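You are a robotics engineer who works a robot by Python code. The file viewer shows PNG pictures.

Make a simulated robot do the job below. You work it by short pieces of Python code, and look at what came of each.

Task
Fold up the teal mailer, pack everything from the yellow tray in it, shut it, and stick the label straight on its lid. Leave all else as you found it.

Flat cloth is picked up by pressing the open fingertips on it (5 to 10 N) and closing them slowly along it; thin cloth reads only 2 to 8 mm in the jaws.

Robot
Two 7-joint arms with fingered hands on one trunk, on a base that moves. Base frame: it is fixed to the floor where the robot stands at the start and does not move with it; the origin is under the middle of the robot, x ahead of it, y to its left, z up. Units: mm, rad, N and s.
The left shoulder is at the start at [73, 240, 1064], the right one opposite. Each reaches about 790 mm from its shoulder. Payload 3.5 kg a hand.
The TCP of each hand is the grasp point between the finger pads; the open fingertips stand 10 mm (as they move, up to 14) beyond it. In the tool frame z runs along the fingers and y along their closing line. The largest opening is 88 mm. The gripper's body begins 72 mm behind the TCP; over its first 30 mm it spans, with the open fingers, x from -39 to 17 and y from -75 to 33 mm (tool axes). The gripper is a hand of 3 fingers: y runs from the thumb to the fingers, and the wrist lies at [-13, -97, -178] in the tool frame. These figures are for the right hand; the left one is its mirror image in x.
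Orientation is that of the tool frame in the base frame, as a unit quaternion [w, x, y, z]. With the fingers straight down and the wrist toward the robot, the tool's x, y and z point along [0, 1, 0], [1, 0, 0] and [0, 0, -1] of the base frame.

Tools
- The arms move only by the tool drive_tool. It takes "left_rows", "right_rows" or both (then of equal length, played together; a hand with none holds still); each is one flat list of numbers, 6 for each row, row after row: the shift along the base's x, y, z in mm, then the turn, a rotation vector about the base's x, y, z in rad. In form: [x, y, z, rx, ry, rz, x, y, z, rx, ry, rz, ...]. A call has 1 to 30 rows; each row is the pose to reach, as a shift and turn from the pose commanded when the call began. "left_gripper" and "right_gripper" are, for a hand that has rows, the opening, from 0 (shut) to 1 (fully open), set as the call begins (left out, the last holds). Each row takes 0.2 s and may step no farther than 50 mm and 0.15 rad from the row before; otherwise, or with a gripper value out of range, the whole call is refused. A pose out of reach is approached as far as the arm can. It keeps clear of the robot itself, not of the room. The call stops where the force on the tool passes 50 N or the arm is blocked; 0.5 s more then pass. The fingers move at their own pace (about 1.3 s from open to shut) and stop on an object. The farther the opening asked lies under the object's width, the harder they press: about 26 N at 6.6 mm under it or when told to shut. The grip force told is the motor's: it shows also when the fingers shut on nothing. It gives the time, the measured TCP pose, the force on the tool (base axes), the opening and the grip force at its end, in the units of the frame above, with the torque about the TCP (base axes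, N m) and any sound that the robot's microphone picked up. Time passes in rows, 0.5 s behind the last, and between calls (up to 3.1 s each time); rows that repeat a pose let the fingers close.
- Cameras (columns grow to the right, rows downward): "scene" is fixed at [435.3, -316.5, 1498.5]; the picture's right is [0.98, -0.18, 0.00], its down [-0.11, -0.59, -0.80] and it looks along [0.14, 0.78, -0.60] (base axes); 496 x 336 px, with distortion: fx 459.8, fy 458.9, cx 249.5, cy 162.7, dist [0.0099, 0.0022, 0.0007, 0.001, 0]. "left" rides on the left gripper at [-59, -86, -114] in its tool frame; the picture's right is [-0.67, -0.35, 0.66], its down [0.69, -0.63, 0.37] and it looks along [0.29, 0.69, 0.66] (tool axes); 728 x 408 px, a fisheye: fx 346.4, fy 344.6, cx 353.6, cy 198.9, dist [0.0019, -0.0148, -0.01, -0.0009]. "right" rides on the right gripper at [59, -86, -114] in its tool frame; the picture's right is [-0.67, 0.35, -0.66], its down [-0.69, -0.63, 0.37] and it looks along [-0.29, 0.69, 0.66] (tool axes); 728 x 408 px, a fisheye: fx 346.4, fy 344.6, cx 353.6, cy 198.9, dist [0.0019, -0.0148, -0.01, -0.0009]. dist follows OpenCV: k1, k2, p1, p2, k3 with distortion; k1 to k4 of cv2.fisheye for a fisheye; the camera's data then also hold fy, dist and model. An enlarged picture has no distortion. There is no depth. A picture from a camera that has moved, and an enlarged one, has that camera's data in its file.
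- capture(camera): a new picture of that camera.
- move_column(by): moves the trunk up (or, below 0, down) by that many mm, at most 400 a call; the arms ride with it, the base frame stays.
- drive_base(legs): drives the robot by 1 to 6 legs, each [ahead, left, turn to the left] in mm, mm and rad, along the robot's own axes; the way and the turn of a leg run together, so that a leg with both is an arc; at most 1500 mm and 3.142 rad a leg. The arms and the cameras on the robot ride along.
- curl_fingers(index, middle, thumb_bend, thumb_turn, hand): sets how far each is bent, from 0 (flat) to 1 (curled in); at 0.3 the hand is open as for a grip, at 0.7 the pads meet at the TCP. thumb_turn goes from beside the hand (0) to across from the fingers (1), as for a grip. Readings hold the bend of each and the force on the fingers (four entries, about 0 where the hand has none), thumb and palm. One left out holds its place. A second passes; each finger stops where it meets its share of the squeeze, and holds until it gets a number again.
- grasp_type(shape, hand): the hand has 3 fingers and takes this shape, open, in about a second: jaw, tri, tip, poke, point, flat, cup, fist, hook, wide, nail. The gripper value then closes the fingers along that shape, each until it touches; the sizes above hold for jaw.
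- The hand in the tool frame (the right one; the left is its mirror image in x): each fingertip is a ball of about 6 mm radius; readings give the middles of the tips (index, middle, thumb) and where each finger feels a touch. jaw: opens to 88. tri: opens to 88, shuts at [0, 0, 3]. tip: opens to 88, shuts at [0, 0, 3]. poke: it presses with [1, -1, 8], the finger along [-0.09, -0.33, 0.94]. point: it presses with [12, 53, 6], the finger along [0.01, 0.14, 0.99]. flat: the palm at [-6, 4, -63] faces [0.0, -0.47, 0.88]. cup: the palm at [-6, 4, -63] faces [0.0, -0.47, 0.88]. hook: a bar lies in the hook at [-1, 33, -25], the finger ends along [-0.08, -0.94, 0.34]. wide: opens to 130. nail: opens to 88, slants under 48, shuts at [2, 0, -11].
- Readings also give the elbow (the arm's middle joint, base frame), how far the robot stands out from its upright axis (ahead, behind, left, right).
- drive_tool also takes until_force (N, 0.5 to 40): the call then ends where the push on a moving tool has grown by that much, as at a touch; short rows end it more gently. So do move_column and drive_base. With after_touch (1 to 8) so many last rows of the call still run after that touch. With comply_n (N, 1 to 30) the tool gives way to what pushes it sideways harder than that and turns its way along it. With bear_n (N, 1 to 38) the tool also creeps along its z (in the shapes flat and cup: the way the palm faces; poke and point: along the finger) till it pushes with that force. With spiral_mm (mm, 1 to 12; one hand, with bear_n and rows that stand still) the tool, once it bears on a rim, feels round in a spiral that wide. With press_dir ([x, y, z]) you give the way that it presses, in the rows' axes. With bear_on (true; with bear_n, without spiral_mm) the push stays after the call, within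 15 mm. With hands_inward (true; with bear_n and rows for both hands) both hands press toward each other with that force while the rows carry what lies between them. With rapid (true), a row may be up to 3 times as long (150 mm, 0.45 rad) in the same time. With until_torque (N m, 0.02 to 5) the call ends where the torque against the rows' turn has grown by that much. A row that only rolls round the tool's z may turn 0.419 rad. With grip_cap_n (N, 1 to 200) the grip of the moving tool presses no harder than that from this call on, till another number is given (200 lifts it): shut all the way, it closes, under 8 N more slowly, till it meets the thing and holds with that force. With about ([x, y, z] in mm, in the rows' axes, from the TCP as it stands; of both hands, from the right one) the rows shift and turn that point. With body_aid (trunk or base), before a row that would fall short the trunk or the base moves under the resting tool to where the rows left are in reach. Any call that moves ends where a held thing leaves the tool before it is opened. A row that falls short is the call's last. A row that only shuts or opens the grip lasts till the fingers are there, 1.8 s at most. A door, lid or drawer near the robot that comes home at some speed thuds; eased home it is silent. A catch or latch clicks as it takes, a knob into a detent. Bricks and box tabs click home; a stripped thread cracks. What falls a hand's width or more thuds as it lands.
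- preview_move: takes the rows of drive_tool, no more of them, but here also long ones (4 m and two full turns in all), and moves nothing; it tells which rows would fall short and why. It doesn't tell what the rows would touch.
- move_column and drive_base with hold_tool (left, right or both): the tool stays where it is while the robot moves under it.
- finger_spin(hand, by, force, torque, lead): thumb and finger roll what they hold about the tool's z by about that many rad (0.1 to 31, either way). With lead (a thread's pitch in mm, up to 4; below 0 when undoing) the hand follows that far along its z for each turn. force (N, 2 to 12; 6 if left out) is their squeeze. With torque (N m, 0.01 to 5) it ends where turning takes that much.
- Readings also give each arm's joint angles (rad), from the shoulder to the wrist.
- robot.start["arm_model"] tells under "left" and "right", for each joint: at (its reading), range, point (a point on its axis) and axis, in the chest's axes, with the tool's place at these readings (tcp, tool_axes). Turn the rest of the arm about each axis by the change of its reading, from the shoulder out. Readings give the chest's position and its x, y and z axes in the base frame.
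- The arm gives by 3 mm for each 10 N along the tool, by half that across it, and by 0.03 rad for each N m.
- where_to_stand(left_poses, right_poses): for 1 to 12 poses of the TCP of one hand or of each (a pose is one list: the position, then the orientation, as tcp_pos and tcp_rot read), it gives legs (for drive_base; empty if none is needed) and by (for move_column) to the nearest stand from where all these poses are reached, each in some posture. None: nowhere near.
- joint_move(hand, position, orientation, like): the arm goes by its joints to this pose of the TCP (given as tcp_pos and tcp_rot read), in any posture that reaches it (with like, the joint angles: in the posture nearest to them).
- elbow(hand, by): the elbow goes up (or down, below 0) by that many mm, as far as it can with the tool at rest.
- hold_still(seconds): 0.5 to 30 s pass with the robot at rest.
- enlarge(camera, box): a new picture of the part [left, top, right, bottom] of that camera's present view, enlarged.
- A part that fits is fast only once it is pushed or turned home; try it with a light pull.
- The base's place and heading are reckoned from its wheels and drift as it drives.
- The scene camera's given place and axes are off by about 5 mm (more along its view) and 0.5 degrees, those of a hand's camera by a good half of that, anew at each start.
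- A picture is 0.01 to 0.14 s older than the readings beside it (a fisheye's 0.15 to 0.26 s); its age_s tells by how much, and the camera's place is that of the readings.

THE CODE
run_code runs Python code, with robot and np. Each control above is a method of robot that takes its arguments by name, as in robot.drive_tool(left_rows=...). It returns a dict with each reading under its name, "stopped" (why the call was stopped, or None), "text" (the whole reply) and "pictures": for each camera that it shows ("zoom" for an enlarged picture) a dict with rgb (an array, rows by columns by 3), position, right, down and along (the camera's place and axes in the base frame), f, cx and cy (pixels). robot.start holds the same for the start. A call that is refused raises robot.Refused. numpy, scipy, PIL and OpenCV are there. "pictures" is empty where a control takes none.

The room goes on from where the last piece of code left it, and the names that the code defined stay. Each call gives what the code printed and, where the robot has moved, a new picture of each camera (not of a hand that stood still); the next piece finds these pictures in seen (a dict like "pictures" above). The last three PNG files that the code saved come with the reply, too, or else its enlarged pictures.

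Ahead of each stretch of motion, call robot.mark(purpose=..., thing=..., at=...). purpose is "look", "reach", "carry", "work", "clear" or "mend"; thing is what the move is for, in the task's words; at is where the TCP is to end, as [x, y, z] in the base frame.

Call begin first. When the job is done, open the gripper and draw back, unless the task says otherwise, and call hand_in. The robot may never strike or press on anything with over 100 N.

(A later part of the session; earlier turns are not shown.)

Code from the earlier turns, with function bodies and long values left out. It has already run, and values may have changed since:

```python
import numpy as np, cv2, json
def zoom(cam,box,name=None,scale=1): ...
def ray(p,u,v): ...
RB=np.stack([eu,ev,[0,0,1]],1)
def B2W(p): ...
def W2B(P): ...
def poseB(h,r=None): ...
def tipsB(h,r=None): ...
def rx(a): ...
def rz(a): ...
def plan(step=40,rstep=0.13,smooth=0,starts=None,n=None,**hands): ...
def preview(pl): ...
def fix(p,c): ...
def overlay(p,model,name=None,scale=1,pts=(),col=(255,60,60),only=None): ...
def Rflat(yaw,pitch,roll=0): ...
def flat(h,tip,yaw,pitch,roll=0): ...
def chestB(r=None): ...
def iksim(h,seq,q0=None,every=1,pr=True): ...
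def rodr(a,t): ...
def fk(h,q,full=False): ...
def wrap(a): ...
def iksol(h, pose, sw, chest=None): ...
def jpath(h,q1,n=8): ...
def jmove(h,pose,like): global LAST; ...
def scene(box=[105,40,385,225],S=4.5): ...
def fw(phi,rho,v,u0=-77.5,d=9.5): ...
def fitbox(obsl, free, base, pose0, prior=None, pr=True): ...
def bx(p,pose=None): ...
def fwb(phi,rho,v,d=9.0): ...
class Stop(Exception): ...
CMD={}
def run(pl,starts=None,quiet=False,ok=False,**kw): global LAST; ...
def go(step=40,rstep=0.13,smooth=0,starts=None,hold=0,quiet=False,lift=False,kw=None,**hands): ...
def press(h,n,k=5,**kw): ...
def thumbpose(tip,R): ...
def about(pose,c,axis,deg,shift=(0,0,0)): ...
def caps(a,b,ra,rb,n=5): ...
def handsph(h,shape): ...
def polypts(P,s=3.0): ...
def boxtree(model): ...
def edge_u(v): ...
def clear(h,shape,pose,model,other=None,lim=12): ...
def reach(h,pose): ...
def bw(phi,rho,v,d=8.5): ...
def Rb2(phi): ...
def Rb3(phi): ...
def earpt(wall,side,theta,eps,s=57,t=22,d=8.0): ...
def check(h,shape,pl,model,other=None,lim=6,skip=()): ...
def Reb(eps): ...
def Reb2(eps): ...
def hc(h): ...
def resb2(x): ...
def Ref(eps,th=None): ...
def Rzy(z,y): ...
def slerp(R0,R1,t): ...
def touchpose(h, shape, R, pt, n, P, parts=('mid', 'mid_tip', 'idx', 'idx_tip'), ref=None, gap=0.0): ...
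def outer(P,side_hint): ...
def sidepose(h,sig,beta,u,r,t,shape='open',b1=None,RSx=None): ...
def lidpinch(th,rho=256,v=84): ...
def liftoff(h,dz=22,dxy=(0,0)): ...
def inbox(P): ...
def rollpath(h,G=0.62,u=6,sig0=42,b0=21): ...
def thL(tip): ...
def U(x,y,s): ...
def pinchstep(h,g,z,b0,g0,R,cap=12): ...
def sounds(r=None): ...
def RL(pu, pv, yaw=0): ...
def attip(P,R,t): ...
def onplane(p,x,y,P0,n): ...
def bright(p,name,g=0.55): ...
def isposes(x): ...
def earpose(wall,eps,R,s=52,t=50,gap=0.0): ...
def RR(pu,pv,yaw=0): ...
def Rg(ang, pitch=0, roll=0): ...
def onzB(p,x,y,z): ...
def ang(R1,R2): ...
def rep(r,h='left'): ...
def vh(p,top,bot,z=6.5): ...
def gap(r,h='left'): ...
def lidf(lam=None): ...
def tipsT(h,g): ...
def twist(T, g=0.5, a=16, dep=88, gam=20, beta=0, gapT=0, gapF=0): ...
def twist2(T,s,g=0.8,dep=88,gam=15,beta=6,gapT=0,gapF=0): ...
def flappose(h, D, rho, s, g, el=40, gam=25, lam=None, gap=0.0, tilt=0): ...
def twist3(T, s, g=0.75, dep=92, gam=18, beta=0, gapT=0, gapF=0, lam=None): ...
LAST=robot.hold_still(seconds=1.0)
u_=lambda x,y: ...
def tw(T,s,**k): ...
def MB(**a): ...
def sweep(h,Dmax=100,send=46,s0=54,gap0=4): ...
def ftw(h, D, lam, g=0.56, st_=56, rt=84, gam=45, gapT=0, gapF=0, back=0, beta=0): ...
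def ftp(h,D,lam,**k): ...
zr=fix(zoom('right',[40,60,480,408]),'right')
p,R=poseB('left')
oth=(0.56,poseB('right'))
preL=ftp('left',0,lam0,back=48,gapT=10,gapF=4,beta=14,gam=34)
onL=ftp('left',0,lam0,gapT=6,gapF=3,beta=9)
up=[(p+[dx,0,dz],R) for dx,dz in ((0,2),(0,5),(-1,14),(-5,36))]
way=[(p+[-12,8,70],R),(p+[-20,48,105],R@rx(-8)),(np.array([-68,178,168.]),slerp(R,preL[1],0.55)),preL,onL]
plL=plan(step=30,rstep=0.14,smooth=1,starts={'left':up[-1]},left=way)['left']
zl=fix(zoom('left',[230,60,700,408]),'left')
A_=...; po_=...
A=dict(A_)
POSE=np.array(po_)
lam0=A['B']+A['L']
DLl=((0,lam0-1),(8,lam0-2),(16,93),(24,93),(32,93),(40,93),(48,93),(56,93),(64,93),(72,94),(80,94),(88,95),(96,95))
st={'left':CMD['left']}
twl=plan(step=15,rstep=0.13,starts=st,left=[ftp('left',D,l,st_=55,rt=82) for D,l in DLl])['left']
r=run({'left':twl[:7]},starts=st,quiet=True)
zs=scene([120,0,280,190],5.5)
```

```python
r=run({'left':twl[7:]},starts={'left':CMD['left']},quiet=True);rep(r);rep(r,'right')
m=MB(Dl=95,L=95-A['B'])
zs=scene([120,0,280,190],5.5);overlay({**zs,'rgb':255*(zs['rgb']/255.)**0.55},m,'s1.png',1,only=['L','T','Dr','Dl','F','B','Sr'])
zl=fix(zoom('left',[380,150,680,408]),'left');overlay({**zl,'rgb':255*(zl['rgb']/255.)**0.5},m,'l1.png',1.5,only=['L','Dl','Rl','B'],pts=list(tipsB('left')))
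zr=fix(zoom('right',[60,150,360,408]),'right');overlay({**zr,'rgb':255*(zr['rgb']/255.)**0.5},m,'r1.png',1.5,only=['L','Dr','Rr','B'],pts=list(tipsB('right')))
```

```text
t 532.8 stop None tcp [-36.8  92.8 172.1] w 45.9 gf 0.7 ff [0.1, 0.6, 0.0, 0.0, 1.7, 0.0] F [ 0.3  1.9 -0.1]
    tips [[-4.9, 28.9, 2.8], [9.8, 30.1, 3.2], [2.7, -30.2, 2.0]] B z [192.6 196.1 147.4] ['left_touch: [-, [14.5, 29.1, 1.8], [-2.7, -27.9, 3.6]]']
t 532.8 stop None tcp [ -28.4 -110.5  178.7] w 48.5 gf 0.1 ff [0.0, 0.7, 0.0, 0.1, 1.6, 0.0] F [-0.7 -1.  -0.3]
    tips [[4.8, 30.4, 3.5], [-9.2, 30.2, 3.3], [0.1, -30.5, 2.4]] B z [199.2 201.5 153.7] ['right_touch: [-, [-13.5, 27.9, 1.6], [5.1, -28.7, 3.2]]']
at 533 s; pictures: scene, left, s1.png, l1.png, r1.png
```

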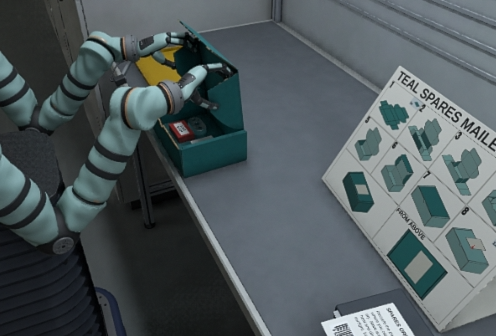

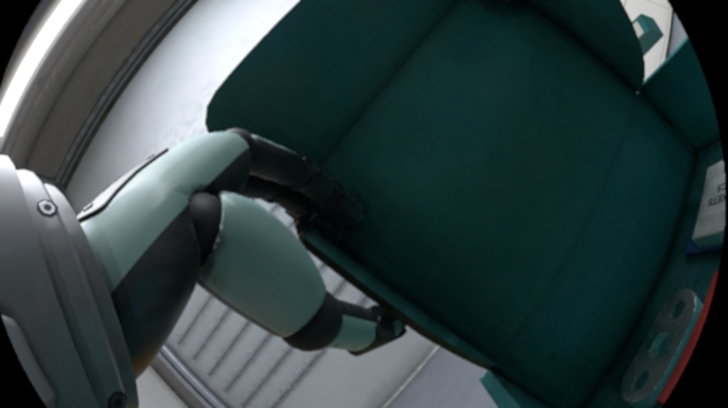

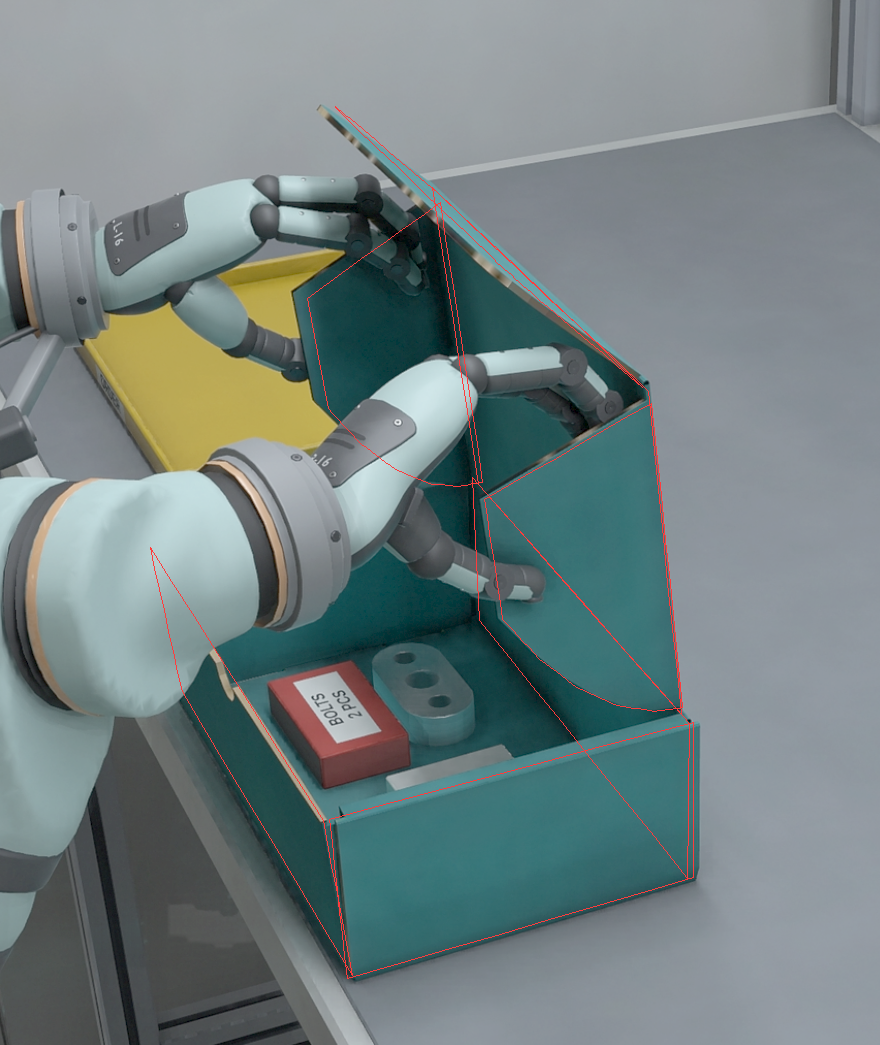

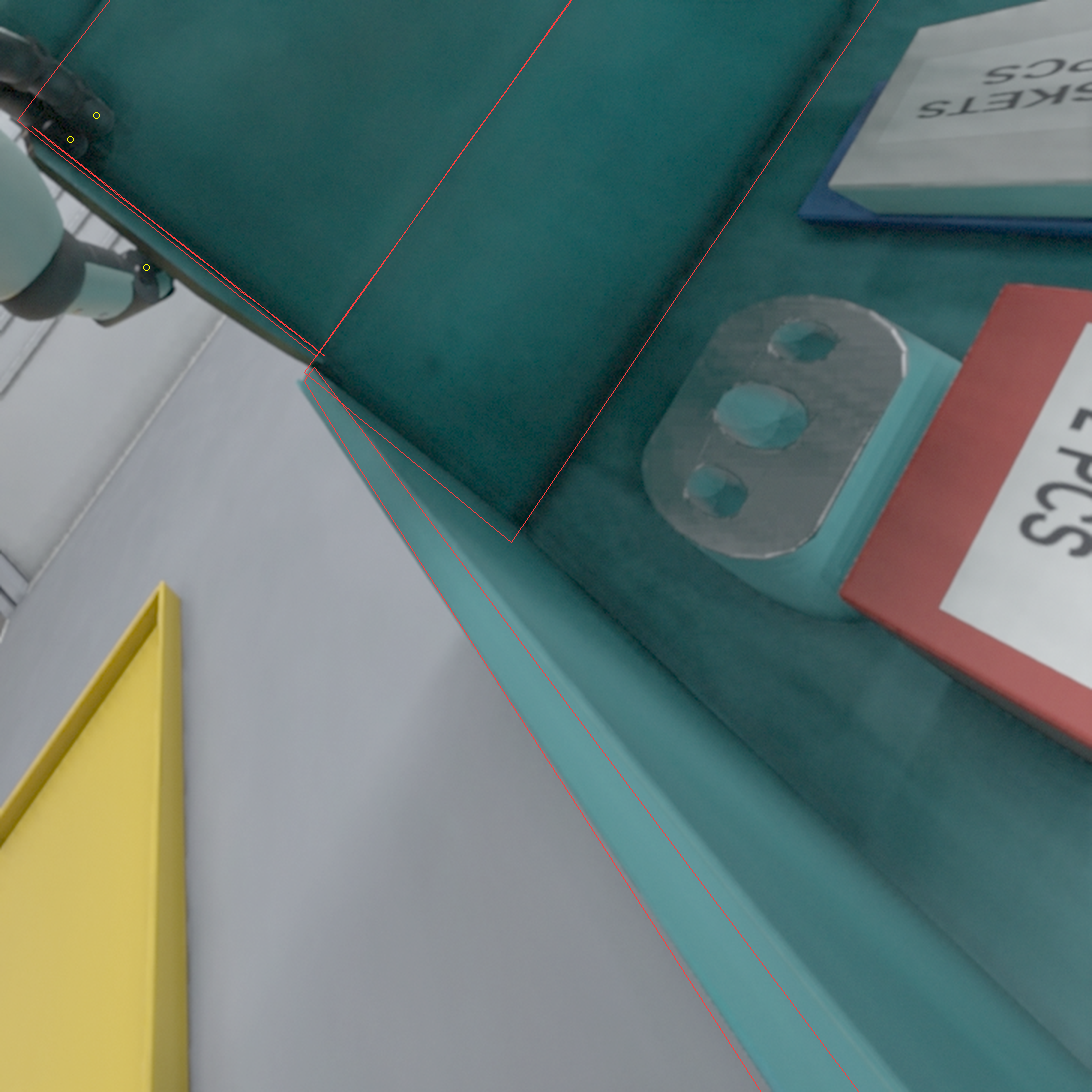

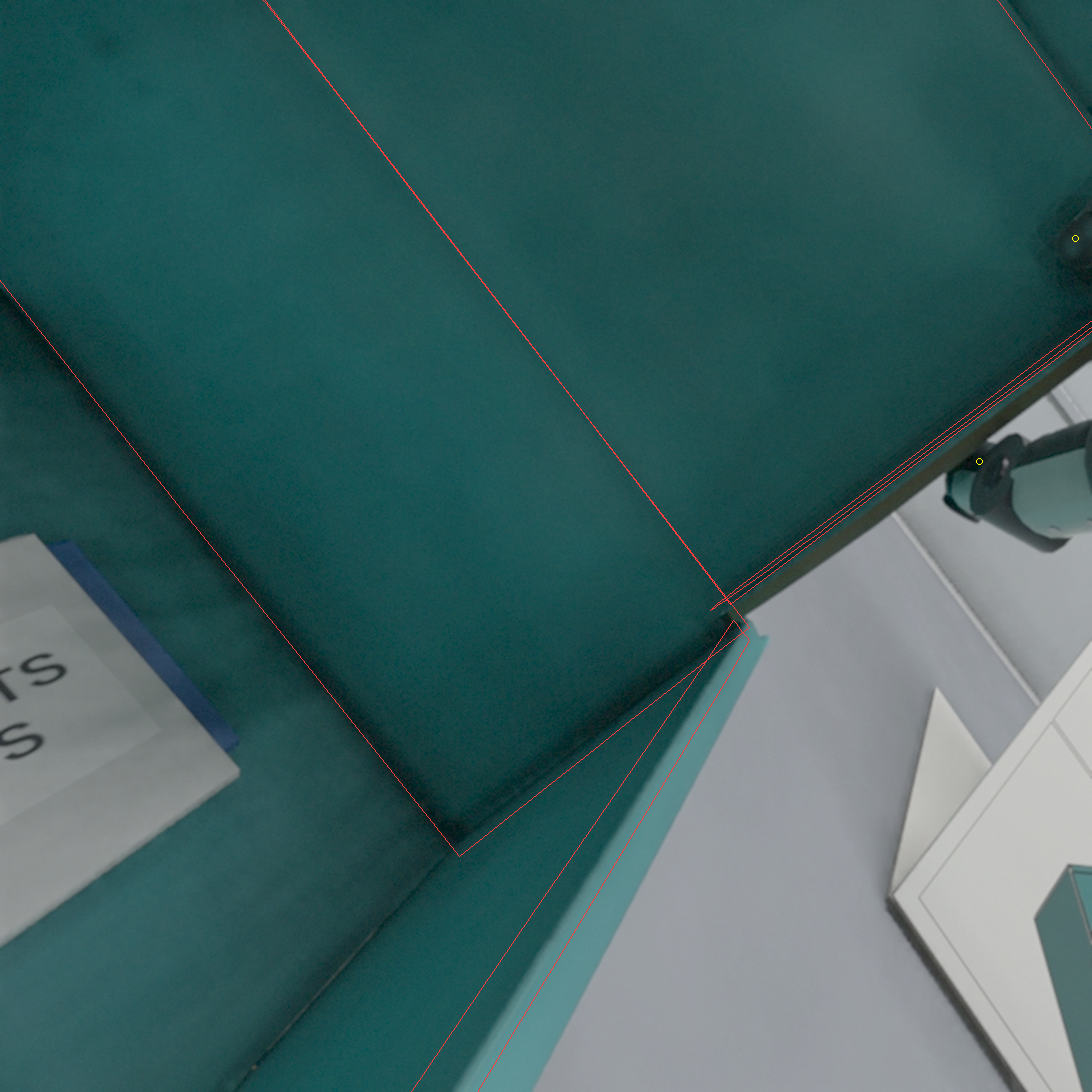

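```python
import re
def touches(r,h):
    l=[x for x in r['text'].split('\n') if x.startswith(h+'_touch')]
    if not l: return [None]*3
    t=eval(l[0].split(':',1)[1].replace(', -,',', None,').replace('[-,','[None,').replace(', -]',', None]').replace(', -,',', None,'));p,R=poseB(h,r)
    return [None if x is None else p+R@np.array(x) for x in t]
for h in ('left','right'): print(h,[None if x is None else inbox(x).round(1) for x in touches(LAST,h)])
print('left wall top inner/outer',[inbox(onzB(zl,*u_(*q),78)).round(1) for q in [(600,700),(880,1070),(520,700),(760,1080)]])
print('right wall top inner/outer',[inbox(onzB(zr,*u_(*q),78)).round(1) for q in [(672,750),(458,1085),(708,750),(535,1085)]])
# flap edges seen from the hand cameras, cut with the plane of the flap's outer edge
H,ew,en,ev=lidf(95.5)
def onplane(p,q,n0):
    o,d=ray(p,*u_(*q));o=W2B(o);d=d@RB;t=(n0-(o-H)@en)/(d@en);X=o+t*d-H;return np.round([X@ew,X@ev,X@en],1)
print('left flap outer edge',[onplane(zl,q,-69) for q in [(100,218),(150,262),(112,210)]])
print('right flap outer edge',[onplane(zr,q,-69) for q in [(900,500),(1000,425),(892,490)]])
print(inbox(W2B(zl['position'])),inbox(W2B(zr['position'])))
```

```text
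left [None, array([ 49.9, 107. , 197. ]), array([ 17.2, 109. , 147.3])]
right [None, array([  50.2, -105.6,  201.5]), array([  14.7, -103.1,  153.7])]
left wall top inner/outer [array([-45.3, 109.5,  78. ]), array([-68.8, 110.9,  78. ]), array([-38.6, 118.1,  78. ]), array([-65.3, 119. ,  78. ])]
right wall top inner/outer [array([  25.2, -117.2,   78. ]), array([ -30.3, -116.9,   78. ]), array([  32.9, -123.7,   78. ]), array([ -24.8, -124.9,   78. ])]
left flap outer edge [array([ 95.6, 109.8, -69. ]), array([ 79.1, 110.6, -69. ]), array([ 94.4, 106.3, -69. ])]
right flap outer edge [array([  72.6, -102.4,  -69. ]), array([  92.8, -102.5,  -69. ]), array([  72.6, -100.3,  -69. ])]
[-122.2085   91.021   154.0196] [-121.783   -80.0044  171.1396]
at 533 s; pictures: none, as the robot has not moved
```

```python
tL=touches(LAST,'left')[1]
L1=about(CMD['left'],tL,(0,0,1),7.5,shift=1.5*ev);R1=(CMD['right'][0]-2.5*ev,CMD['right'][1])
def roll(po,d,f=1.0):
    # carry a pose round the lid's hinge by d degrees; the hand itself turns by f of that
    q=about(po,H,-ev,d);return (q[0]+np.array([3*d/30,0,0]),about(po,H,-ev,d*f)[1])
st={'left':CMD['left'],'right':CMD['right']}
ds=(3,7,12,18,24,30)
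plp={'left':[L1]+[roll(L1,d) for d in ds],'right':[R1]+[roll(R1,d) for d in ds]}
for h in plp:
    for d,po in list(zip((0,)+ds,plp[h]))[2::2]: print(h,d,reach(h,po),po[0].round(0),[c for c in clear(h,0.56,po,MB(Dl=97,Dr=97,L=95.5+d-A['B']),lim=12) if '-D' not in c and '-T' not in c and '-L' not in c])
preview(plp)
```

```text
left 7 312 [-49.  91. 172.] []
left 18 324 [-65.  90. 159.] []
left 30 354 [-79.  89. 141.] []
right 7 304 [ -41. -116.  174.] []
right 18 311 [ -57. -117.  161.] []
right 30 338 [ -72. -118.  143.] []
7 rows: every row is in reach
left fingertips at the last pose, as now bent (base frame): [[443.0, 699.0, 1030.0], [440.0, 713.0, 1035.0], [432.0, 719.0, 975.0]]
right fingertips at the last pose, as now bent (base frame): [[492.0, 523.0, 1034.0], [496.0, 510.0, 1037.0], [490.0, 500.0, 977.0]]
at 533 s; pictures: scene
```

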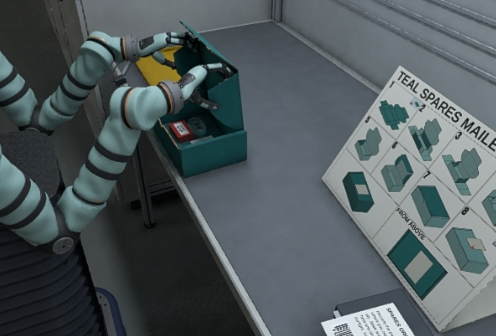

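```python
robot.mark(purpose='work',thing='lid of the teal mailer',at=B2W(plp['right'][-1][0]).tolist())
r=run({h:plp[h][:5] for h in plp},starts=st,quiet=True);rep(r);rep(r,'right')
for h in ('left','right'): print(h,[None if x is None else inbox(x).round(1) for x in touches(r,h)],r[h+'_joint angles'],W2B(r[h+'_elbow']).round(0))
m=MB(Dl=96,Dr=96,L=113.5-A['B'])
zs=scene([120,0,280,190],5.5);overlay({**zs,'rgb':255*(zs['rgb']/255.)**0.55},m,'s1.png',1,only=['L','T','Dr','Dl','F','B','Sr'])
zl=fix(zoom('left',[330,180,600,408]),'left');overlay({**zl,'rgb':255*(zl['rgb']/255.)**0.45},None,'l1.png',1.2)
zr=fix(zoom('right',[130,180,400,408]),'right');overlay({**zr,'rgb':255*(zr['rgb']/255.)**0.45},None,'r1.png',1.2)
```

```text
t 534.3 stop None tcp [-64.3  89.3 152.4] w 46.6 gf 0.1 ff [0.0, 2.3, 0.1, 0.0, 2.1, 0.0] F [-0.3 -0.9  1.3]
    tips [[-4.9, 28.9, 2.8], [8.4, 31.7, 3.4], [2.7, -30.2, 2.0]] B z [177.2 182.8 124.5] ['left_touch: [-, [13.1, 30.0, 3.1], [-3.3, -27.9, 1.7]]']
t 534.3 stop None tcp [ -58.  -114.6  161.6] w 48.2 gf 0.1 ff [0.0, 2.1, 0.1, 0.0, 1.9, 0.0] F [-1.5  0.3  0.8]
    tips [[4.8, 30.4, 3.5], [-9.3, 31.1, 2.6], [0.4, -29.8, 2.2]] B z [186.9 191.3 133.6] ['right_touch: [-, [-13.2, 29.7, 1.8], [5.0, -28.4, 3.6]]']
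left [None, array([ 14.2, 105.5, 182.4]), array([ -4.7, 104.7, 125.3])] [0.166, 0.094, -0.456, 2.18, -0.833, -0.52, 0.763] [-479.  256.  -14.]
right [None, array([  13. , -107.6,  191.2]), array([  -6. , -106.3,  133.3])] [0.15, 0.099, -0.248, 2.244, -0.012, -0.442, 0.059] [-479. -258.  -13.]
at 534 s; pictures: scene, right, left, s1.png, l1.png, r1.png
```

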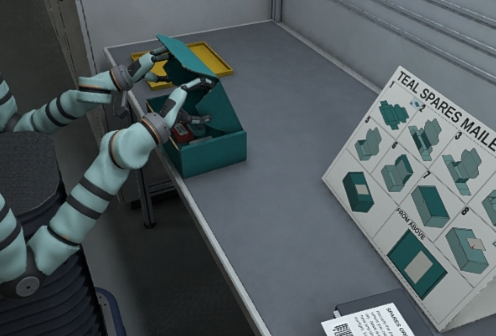

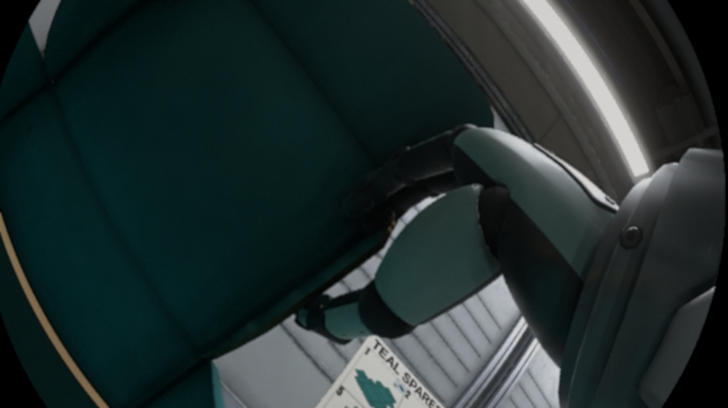

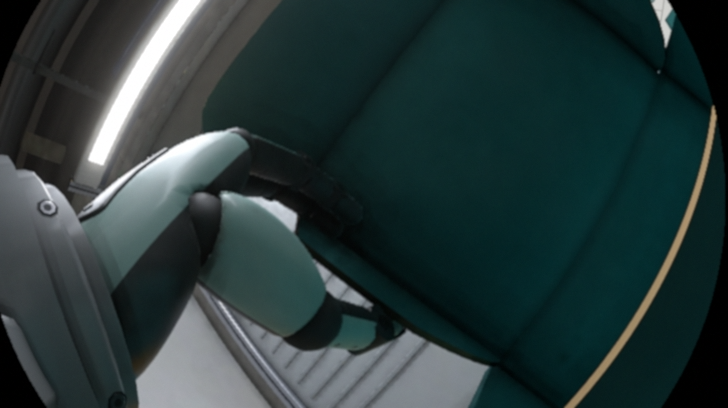

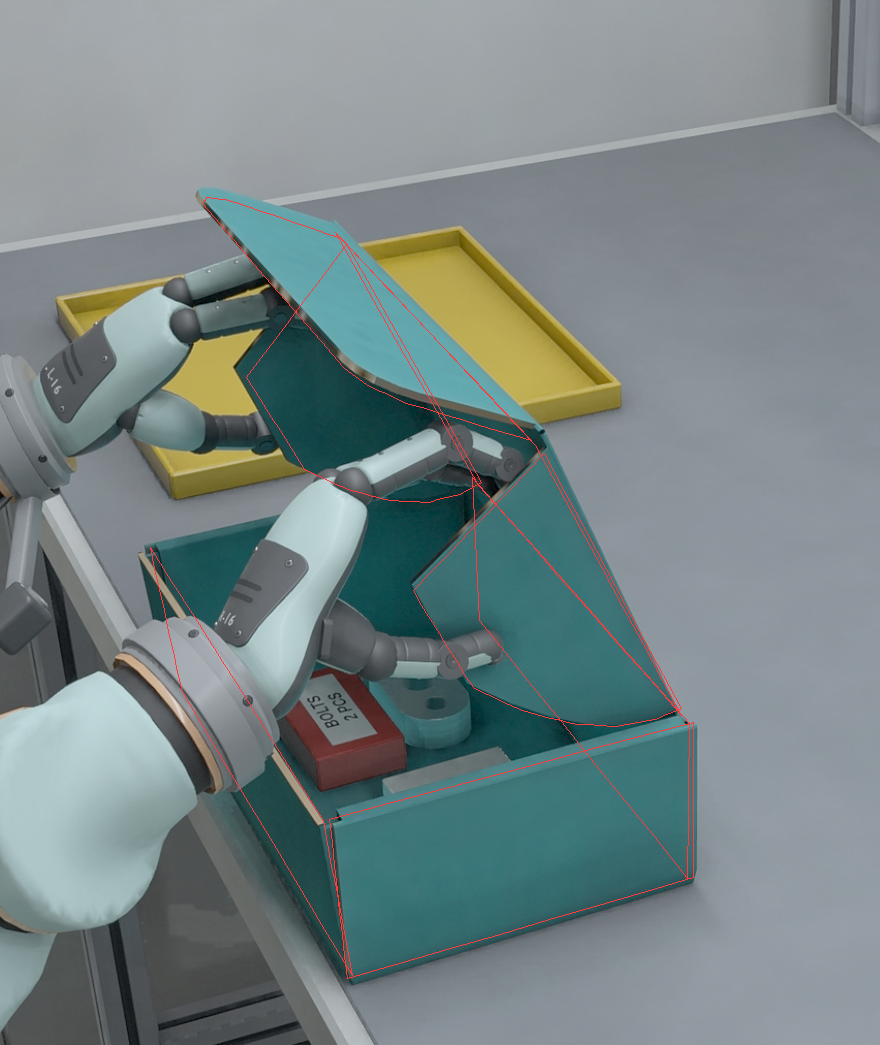

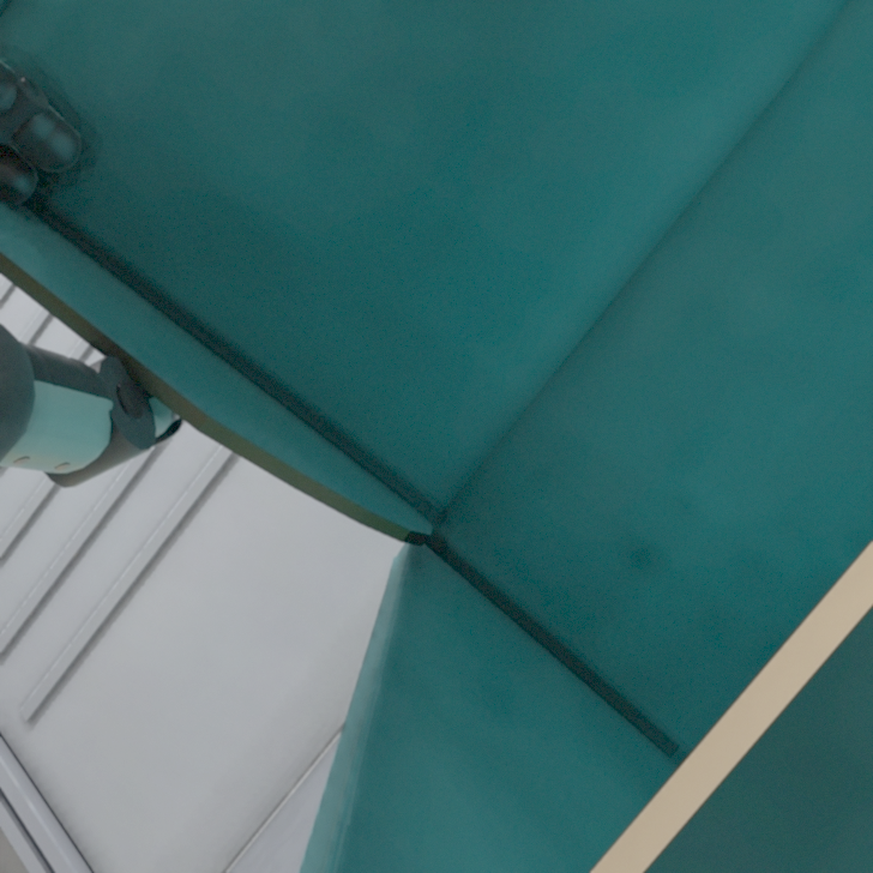

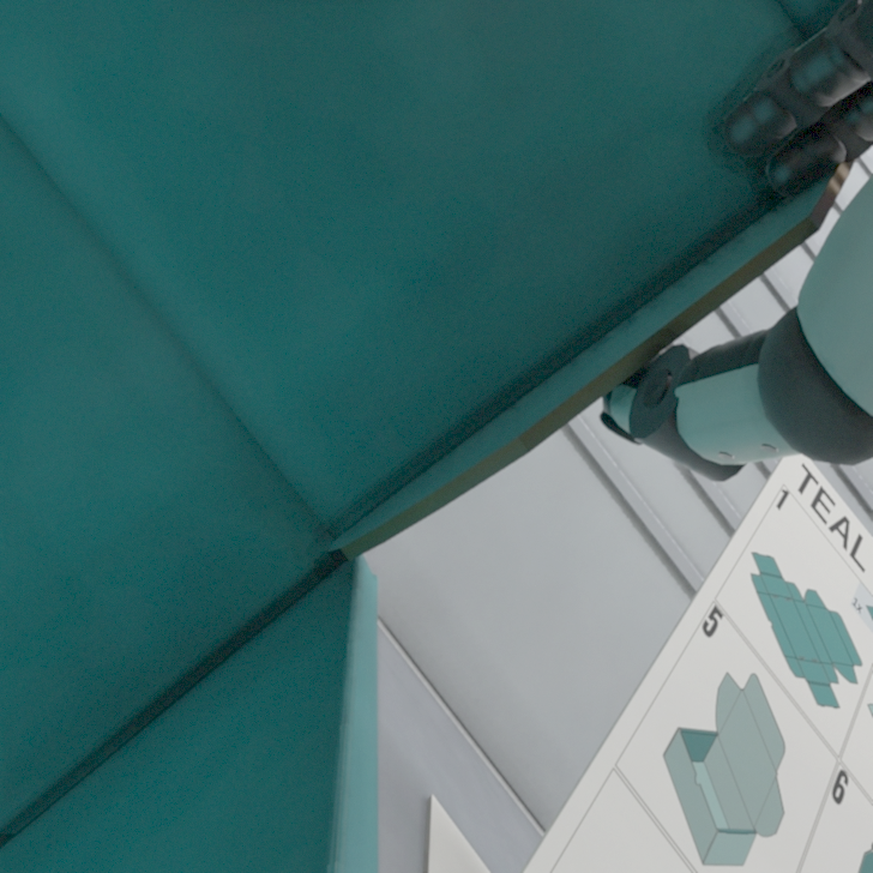

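```python
def roll2(po,d,turn,dz=0): q=about(po,H,-ev,d);return (q[0]+np.array([3*d/30,0,dz]),about(po,H,-ev,turn)[1])
plq={'left':[roll2(L1,d,t,dz) for d,t,dz in ((23,22,2),(28,26,3),(33,29,4),(38,32,4))],'right':[roll2(R1,d,t) for d,t in ((23,22),(28,26),(33,29),(38,32))]}
for h in plq: print(h,[c for c in clear(h,0.56,plq[h][-1],MB(Dl=95,Dr=95,L=133.5-A['B']),lim=14) if '-D' not in c and '-L' not in c])
r=run(plq,starts={h:CMD[h] for h in plq},quiet=True);rep(r);rep(r,'right')
for h in ('left','right'): print(h,[None if x is None else inbox(x).round(1) for x in touches(r,h)],r[h+'_joint angles'],W2B(r[h+'_elbow']).round(0))
m=MB(Dl=94,Dr=94,L=133.5-A['B'])
zs=scene([120,0,280,190],5.5);overlay({**zs,'rgb':255*(zs['rgb']/255.)**0.55},m,'s1.png',1,only=['L','T','Dr','Dl','F','B','Sr'])
zl=fix(zoom('left',[330,180,600,408]),'left');overlay({**zl,'rgb':255*(zl['rgb']/255.)**0.45},None,'l1.png',1.2)
zr=fix(zoom('right',[130,180,400,408]),'right');overlay({**zr,'rgb':255*(zr['rgb']/255.)**0.45},None,'r1.png',1.2)
```

```text
left ['mid-T -4']
right []
t 535.9 stop None tcp [-86.2  89.  125.4] w 46.8 gf 0.1 ff [0.0, 3.2, 0.1, 0.0, 2.3, 0.1] F [ 0.  -1.1  1.9]
    tips [[-4.9, 28.9, 2.8], [8.4, 31.7, 3.4], [2.7, -30.2, 2.0]] B z [151.9 158.   96.8] ['left_touch: [-, [13.5, 31.1, 3.2], [-2.9, -27.7, 2.5]]']
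t 535.9 stop None tcp [ -80.2 -115.6  129.3] w 47.8 gf 0.0 ff [0.1, 3.2, 0.0, 0.1, 2.1, 0.0] F [0.7 1.6 3.3]
    tips [[4.8, 30.4, 3.5], [-9.4, 30.9, 2.9], [0.1, -30.9, 2.1]] B z [156.8 161.1  99.4] ['right_touch: [-, [-13.0, 29.8, 3.4], [4.8, -29.1, 3.0]]']
left [None, array([-15.1, 106.3, 158.7]), array([-19. , 105.3,  97.8])] [0.164, 0.295, -0.627, 2.019, -1.728, -0.71, 1.792] [-478.  313.   -6.]
right [None, array([ -15.2, -107.5,  161. ]), array([ -21.9, -106.7,   99.8])] [-0.003, 0.052, -0.251, 2.087, -0.243, 0.182, -0.126] [-528. -248.  -16.]
at 536 s; pictures: scene, right, left, s1.png, l1.png, r1.png
```

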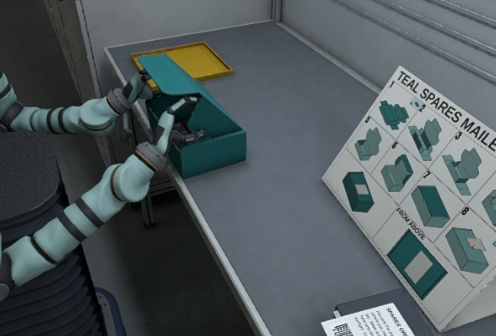

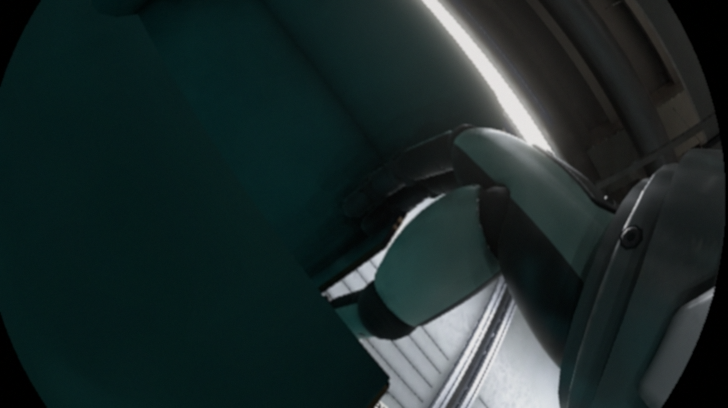

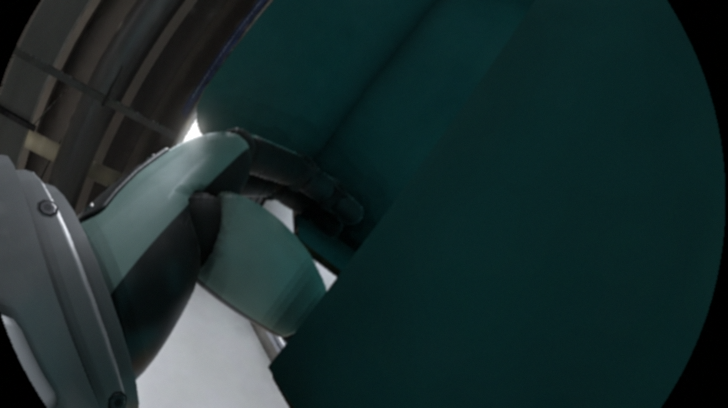

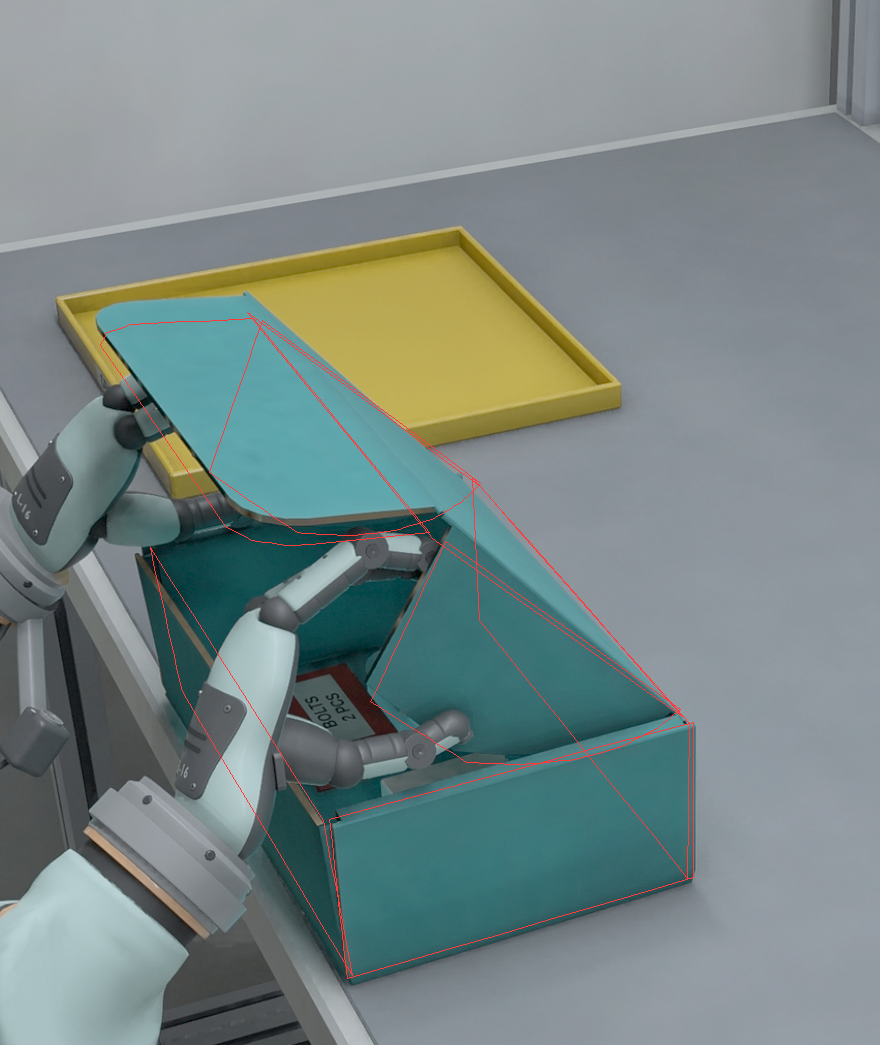

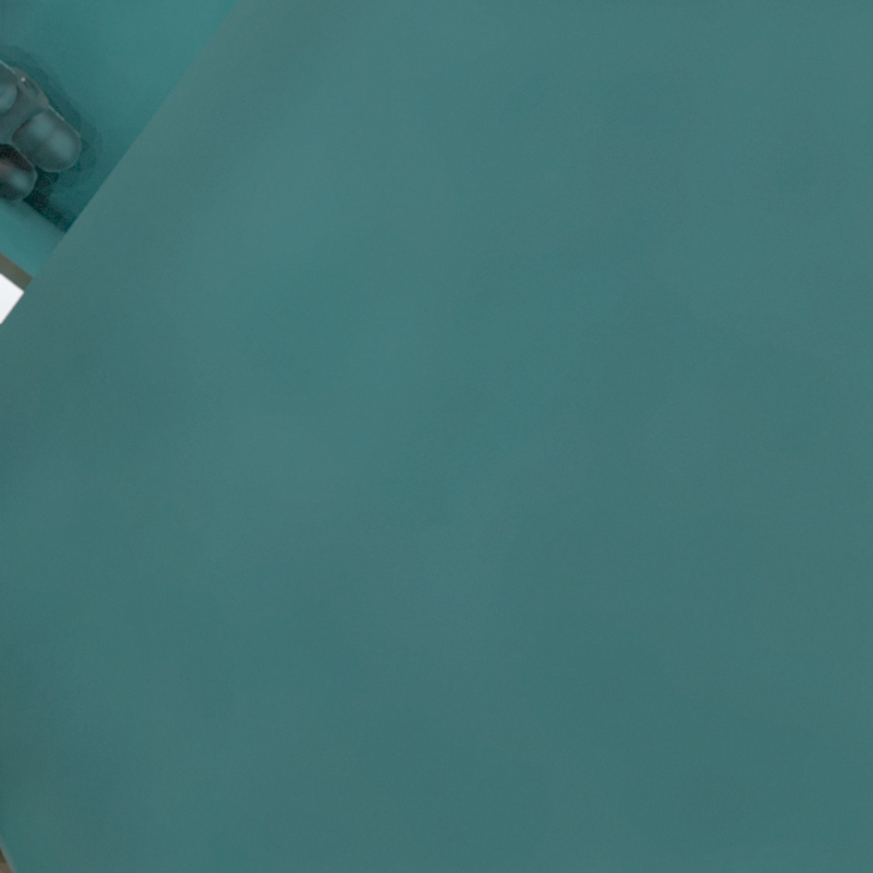

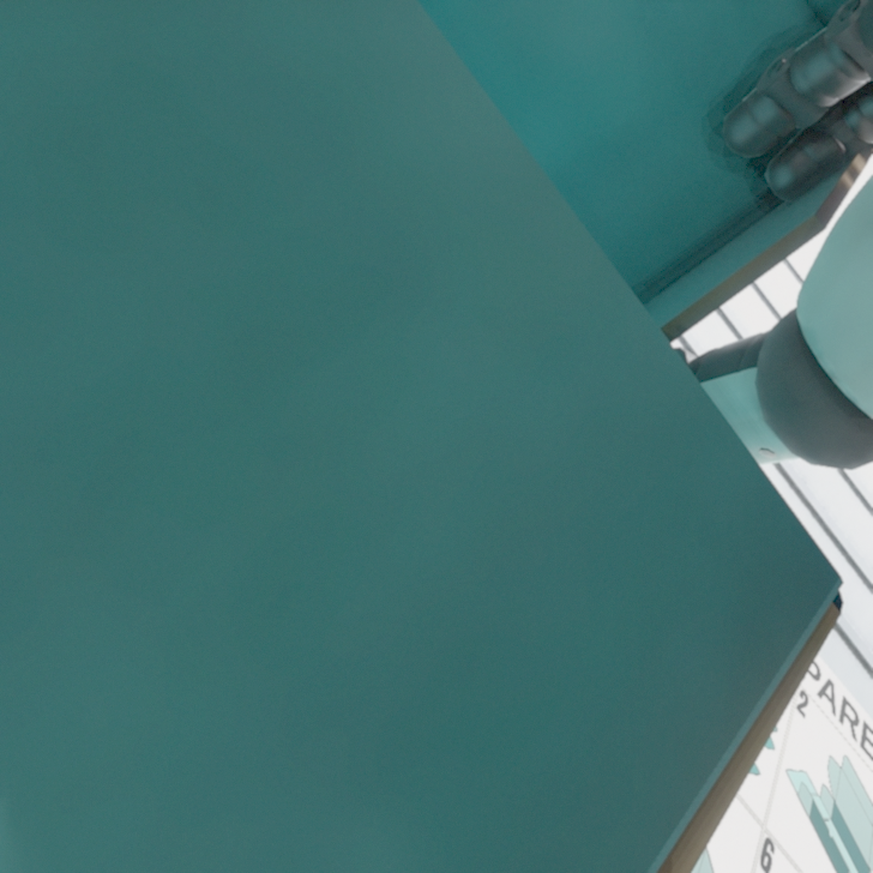

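```python
zs=scene([135,40,255,185],8);bright(zs,'s1.png',0.55)
print(zs['rgb'].shape)
```

```text
(1160, 960, 3)
at 536 s; pictures: s1.png
```

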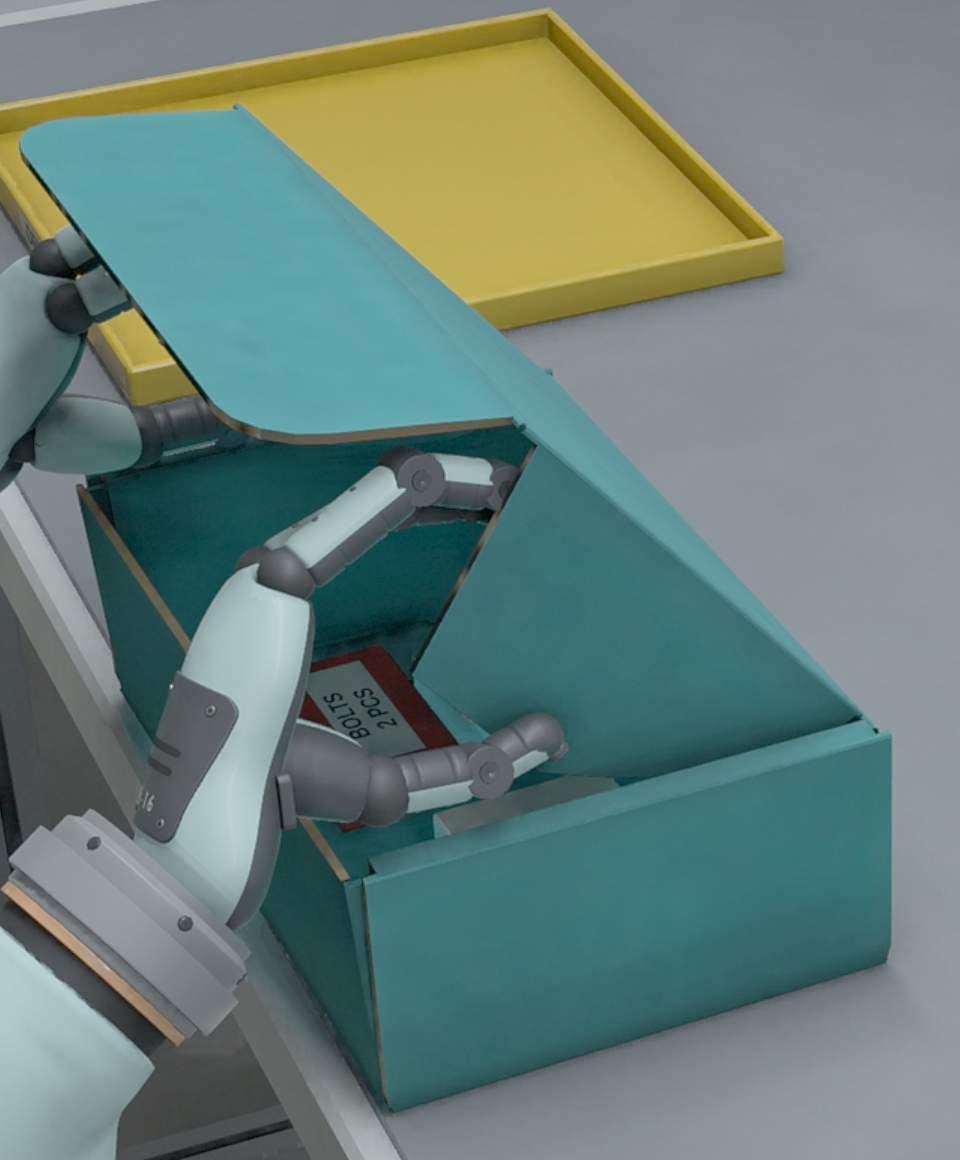

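```python
po_,A_=fitbox([(zs,'L',2,237,106),(zs,'L',3,522,427),(zs,'L',0,865,722),(zs,'F',2,81,487),(zs,'F',3,346,880),(zs,'Dr',6,412,676),(zs,'T',5,212,405),(zs,'T',4,24,160),(zs,'F',0,384,1100)],['L','Dr','B','T','F'],{**A,'L':40,'Dr':95,'Dl':93},POSE,prior=0.7)
A=dict(A_);POSE=np.array(po_);lam0=A['B']+A['L'];print(lam0)
GC=0.72
def closepose(lam,T,s=58,v=12,g=GC,gapT=0,gapF=0,thumb=None):
    # left hand: thumb on the tuck flap's outer face at s from the crease, fingertips on the lid
    H,ew,en,ev=lidf(lam);C=H+148*ew;ti,tm,tt=tipsT('left',g)
    t=np.cos(np.radians(T))*ew-np.sin(np.radians(T))*en;o=np.sin(np.radians(T))*ew+np.cos(np.radians(T))*en
    th=C+v*ev+s*t+(8+gapT)*o if thumb is None else thumb;eu=rz(POSE[2])[:,0];best=None
    for e in np.radians(np.arange(-50,70,0.2)):
        y=np.cos(e)*eu+np.array([0,0,np.sin(e)]);R=Rzy(np.sin(e)*eu-np.array([0,0,np.cos(e)]),y);p=th-R@tt
        er=abs((p+R@tm-H)@en-7.5-gapF)
        if best is None or er<best[0]: best=(er,(p,R),(p+R@tm-H)@ew,np.degrees(e))
    return best[1:]
for lam,T in ((lam0,A['T']),(133,50),(137,62),(142,75),(146,86),(149,95),(152,95),(155,95)):
    po,rho,e=closepose(lam,T);m=MB(L=lam-A['B'],T=T)
    print(round(lam),round(T),'rho',round(rho),'e',round(e),'thumb',inbox(po[0]+po[1]@tipsT('left',GC)[2]).round(0),'tuck tip',inbox(m['T'][4]).round(0),reach('left',po),clear('left',GC,po,m,lim=3))
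print(inbox(m['F']).round(0))
```

```text
pose [-66.6 -10.7   3.2] {'F': 86.7, 'B': 90.7, 'L': 38.3, 'EFr': 90.0, 'Dr': 92.2, 'Dl': 93.0, 'EBr': 90.0, 'EBl': 90.0, 'Sr': 90.0, 'Ir': 180.0, 'I1r': 90.0, 'Sl': 90.0, 'EFl': 90.0, 'Il': 180.0, 'I1l': 90.0, 'T': 41.6} res [ -0.   4.  -0.   6. -11.   0.  -1.  -6.  -2.  -4.   2.  -1.   8.   6.   1.  -7.   2.   2.]
129.07361493078224
129 42 rho 133 e -18 thumb [-75.  12. 207.] tuck tip [-88.  85. 201.] 452 ['mid_tip-L 1', 'idx_tip-L 1', 'th_tip-T 1']
133 50 rho 132 e -8 thumb [-85.  12. 189.] tuck tip [-96.  85. 179.] 414 ['mid_tip-L 0', 'idx_tip-L 1', 'th_tip-T 2']
137 62 rho 130 e 5 thumb [-91.  12. 165.] tuck tip [-99.  85. 152.] 374 ['mid_tip-L 1', 'idx_tip-L 1', 'th_tip-T 2']
142 75 rho 127 e 17 thumb [-93.  12. 138.] tuck tip [-97.  85. 123.] 343 ['mid_tip-L 1', 'idx_tip-L 1', 'th_tip-T 3']
146 86 rho 121 e 26 thumb [-90.  12. 117.] tuck tip [-89.  85. 101.] 332 ['mid_tip-L 1', 'idx_tip-L 1']
149 95 rho 114 e 31 thumb [-85.  12. 103.] tuck tip [-81.  85.  87.] 332 ['mid_tip-L 1', 'idx_tip-L 1', 'idx-L 3']
152 95 rho 114 e 34 thumb [-86.  12.  95.] tuck tip [-81.  85.  79.] 331 ['mid_tip-L 1', 'idx_tip-L 1', 'idx-L 3']
155 95 rho 114 e 37 thumb [-87.  12.  86.] tuck tip [-81.  85.  71.] 331 ['mid_tip-L 1', 'idx_tip-L 1', 'idx-L 3']
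[[ -75. -118.   -1.]
 [ -75.  118.   -1.]
 [ -79.  118.   77.]
 [ -79. -118.   77.]]
at 536 s; pictures: none, as the robot has not moved
```

```python
def closepose(lam,T,s=58,v=22,g=GC,gapT=0,gapF=0,thumb=None,lean=30):
    H,ew,en,ev=lidf(lam);C=H+148*ew;ti,tm,tt=tipsT('left',g)
    t=np.cos(np.radians(T))*ew-np.sin(np.radians(T))*en;o=np.sin(np.radians(T))*ew+np.cos(np.radians(T))*en
    th=C+v*ev+s*t+(8+gapT)*o if thumb is None else thumb;eu=rz(POSE[2])[:,0];best=None
    for e in np.radians(np.arange(-50,70,0.2)):
        y=np.cos(e)*eu+np.array([0,0,np.sin(e)]);z=np.sin(e)*eu-np.array([0,0,np.cos(e)])
        R=Rzy(np.cos(np.radians(lean))*z-np.sin(np.radians(lean))*ev,y);p=th-R@tt
        er=abs(min((p+R@tm-H)@en,(p+R@ti-H)@en)-7.5-gapF)
        if best is None or er<best[0]: best=(er,(p,R),(p+R@tm-H)@ew,np.degrees(e))
    return best[1:]
H,ew,en,ev=lidf();eu=rz(POSE[2])[:,0]
L0=CMD['left'];pm=poseB('left')
un1=about(L0,L0[0],(0,0,1),-7,shift=-6*eu+1*ev)
un2=(un1[0]-24*eu+4*ev+[0,0,2],un1[1])
un3=(un1[0]-34*eu+46*ev+[0,0,10],un1[1])
land=closepose(lam0,A['T'],s=56,gapT=12,gapF=0)[0];hover=(land[0]+[6,8,26],land[1])
mid=(un1[0]-12*eu+72*ev+[0,0,78],slerp(un1[1],land[1],0.45))
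mid2=(land[0]+[-2,52,42],slerp(un1[1],land[1],0.85))
plo=[un1]+plan(step=24,rstep=0.145,smooth=1,starts={'left':un1},left=[un2,un3,mid,mid2,hover])['left']+[(land[0]+[2,3,10],land[1]),land]
print(len(plo));check('left',0.6,plo[:8],MB(),other=(0.56,poseB('right')),lim=4);print('--');check('left',GC,plo[8:],MB(),other=(0.56,poseB('right')),lim=6)
LT=((lam0+1,48),(131,56),(134,66),(138,78),(142,90),(145,99),(148,104))
cl=[closepose(l,T)[0] for l,T in LT]
for (l,T),po in zip(LT,cl): print(l,T,reach('left',po),(po[0]+po[1]@[13,-97,-178]).round(0),clear('left',GC,po,MB(L=l-A['B'],T=T),lim=3))
iksim('left',plo+cl,every=3);preview({'left':plo})
```

```text
20
left 0 354 ['mid_tip-Dl -1', 'mid-Dl -2', 'th_tip-Dl -3', 'th-Dl -2']
--
left 11 411 ['mid_tip-L 1']
130.07361493078224 48 363 [-187.  106.  355.] ['mid_tip-L 1', 'th_tip-T 2']
131 56 342 [-208.  105.  339.] ['mid_tip-L 1', 'th_tip-T 2']
134 66 313 [-237.  103.  310.] ['mid_tip-L 1', 'th_tip-T 2']
138 78 291 [-263.  101.  270.] ['mid_tip-L 1', 'th_tip-T 3']
142 90 284 [-276.  101.  234.] ['mid_tip-L 1']
145 99 287 [-278.  101.  212.] ['mid_tip-L 1']
148 104 291 [-280.  100.  195.] ['mid_tip-L 1']
0 q [ 0.18  0.41 -0.62  2.07 -1.71 -0.65  1.89] err 0.0 0.0 elbow [-474.  342.    2.] wrist [-270.  145.   51.]
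3 q [ 0.04  0.54 -0.57  2.25 -1.64 -0.64  1.88] err 0.0 0.0 elbow [-514.  383.   17.] wrist [-308.  189.   65.]
6 q [ 0.14  0.49 -0.41  2.51 -0.28 -0.91  0.99] err 5.8 0.01 elbow [-482.  370.   12.] wrist [-314.  196.  167.]
9 q [ 0.46  0.32 -0.12  2.51  0.66 -1.8   1.05] err 29.0 0.08 elbow [-381.  319.   22.] wrist [-273.  212.  265.]
12 q [ 0.86  0.15 -0.06  2.4   1.51 -2.86  1.94] err 0.0 0.0 elbow [-283.  246.   79.] wrist [-251.  176.  356.]
15 q [ 1.2   0.6  -0.36  2.09  1.97 -2.5   2.42] err 0.0 0.0 elbow [-226.  336.  203.] wrist [-188.  143.  412.]
18 q [ 1.25  0.57 -0.5   1.88  1.98 -2.24  2.37] err 0.0 0.0 elbow [-218.  322.  211.] wrist [-137.  111.  389.]
21 q [ 1.1   0.56 -0.56  2.18  1.5  -2.13  2.27] err 0.0 0.0 elbow [-239.  332.  167.] wrist [-208.  104.  339.]
24 q [ 0.8   0.56 -0.79  2.38  0.58 -1.77  1.97] err 0.0 0.0 elbow [-298.  350.   94.] wrist [-276.  100.  234.]
26 q [ 0.74  0.59 -0.88  2.35  0.3  -1.59  1.93] err 0.0 0.0 elbow [-316.  363.   84.] wrist [-279.  100.  195.]
20 rows: left hand would fall short: row 8, 9, 10, 11, 12, 13, 14, 15, 16, 17, 18, 19, 20 (row 8: joint 4 at its end (1 is at the shoulder); short by 15.0 mm and 0.175 rad; another posture of the arm reaches the last pose; with body_aid the robot looks for a place from which the rows are in reach)
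left fingertips at the last pose, as now bent (base frame): [[458.0, 630.0, 1056.0], [454.0, 641.0, 1048.0], [403.0, 620.0, 1077.0]]
at 536 s; pictures: scene
```

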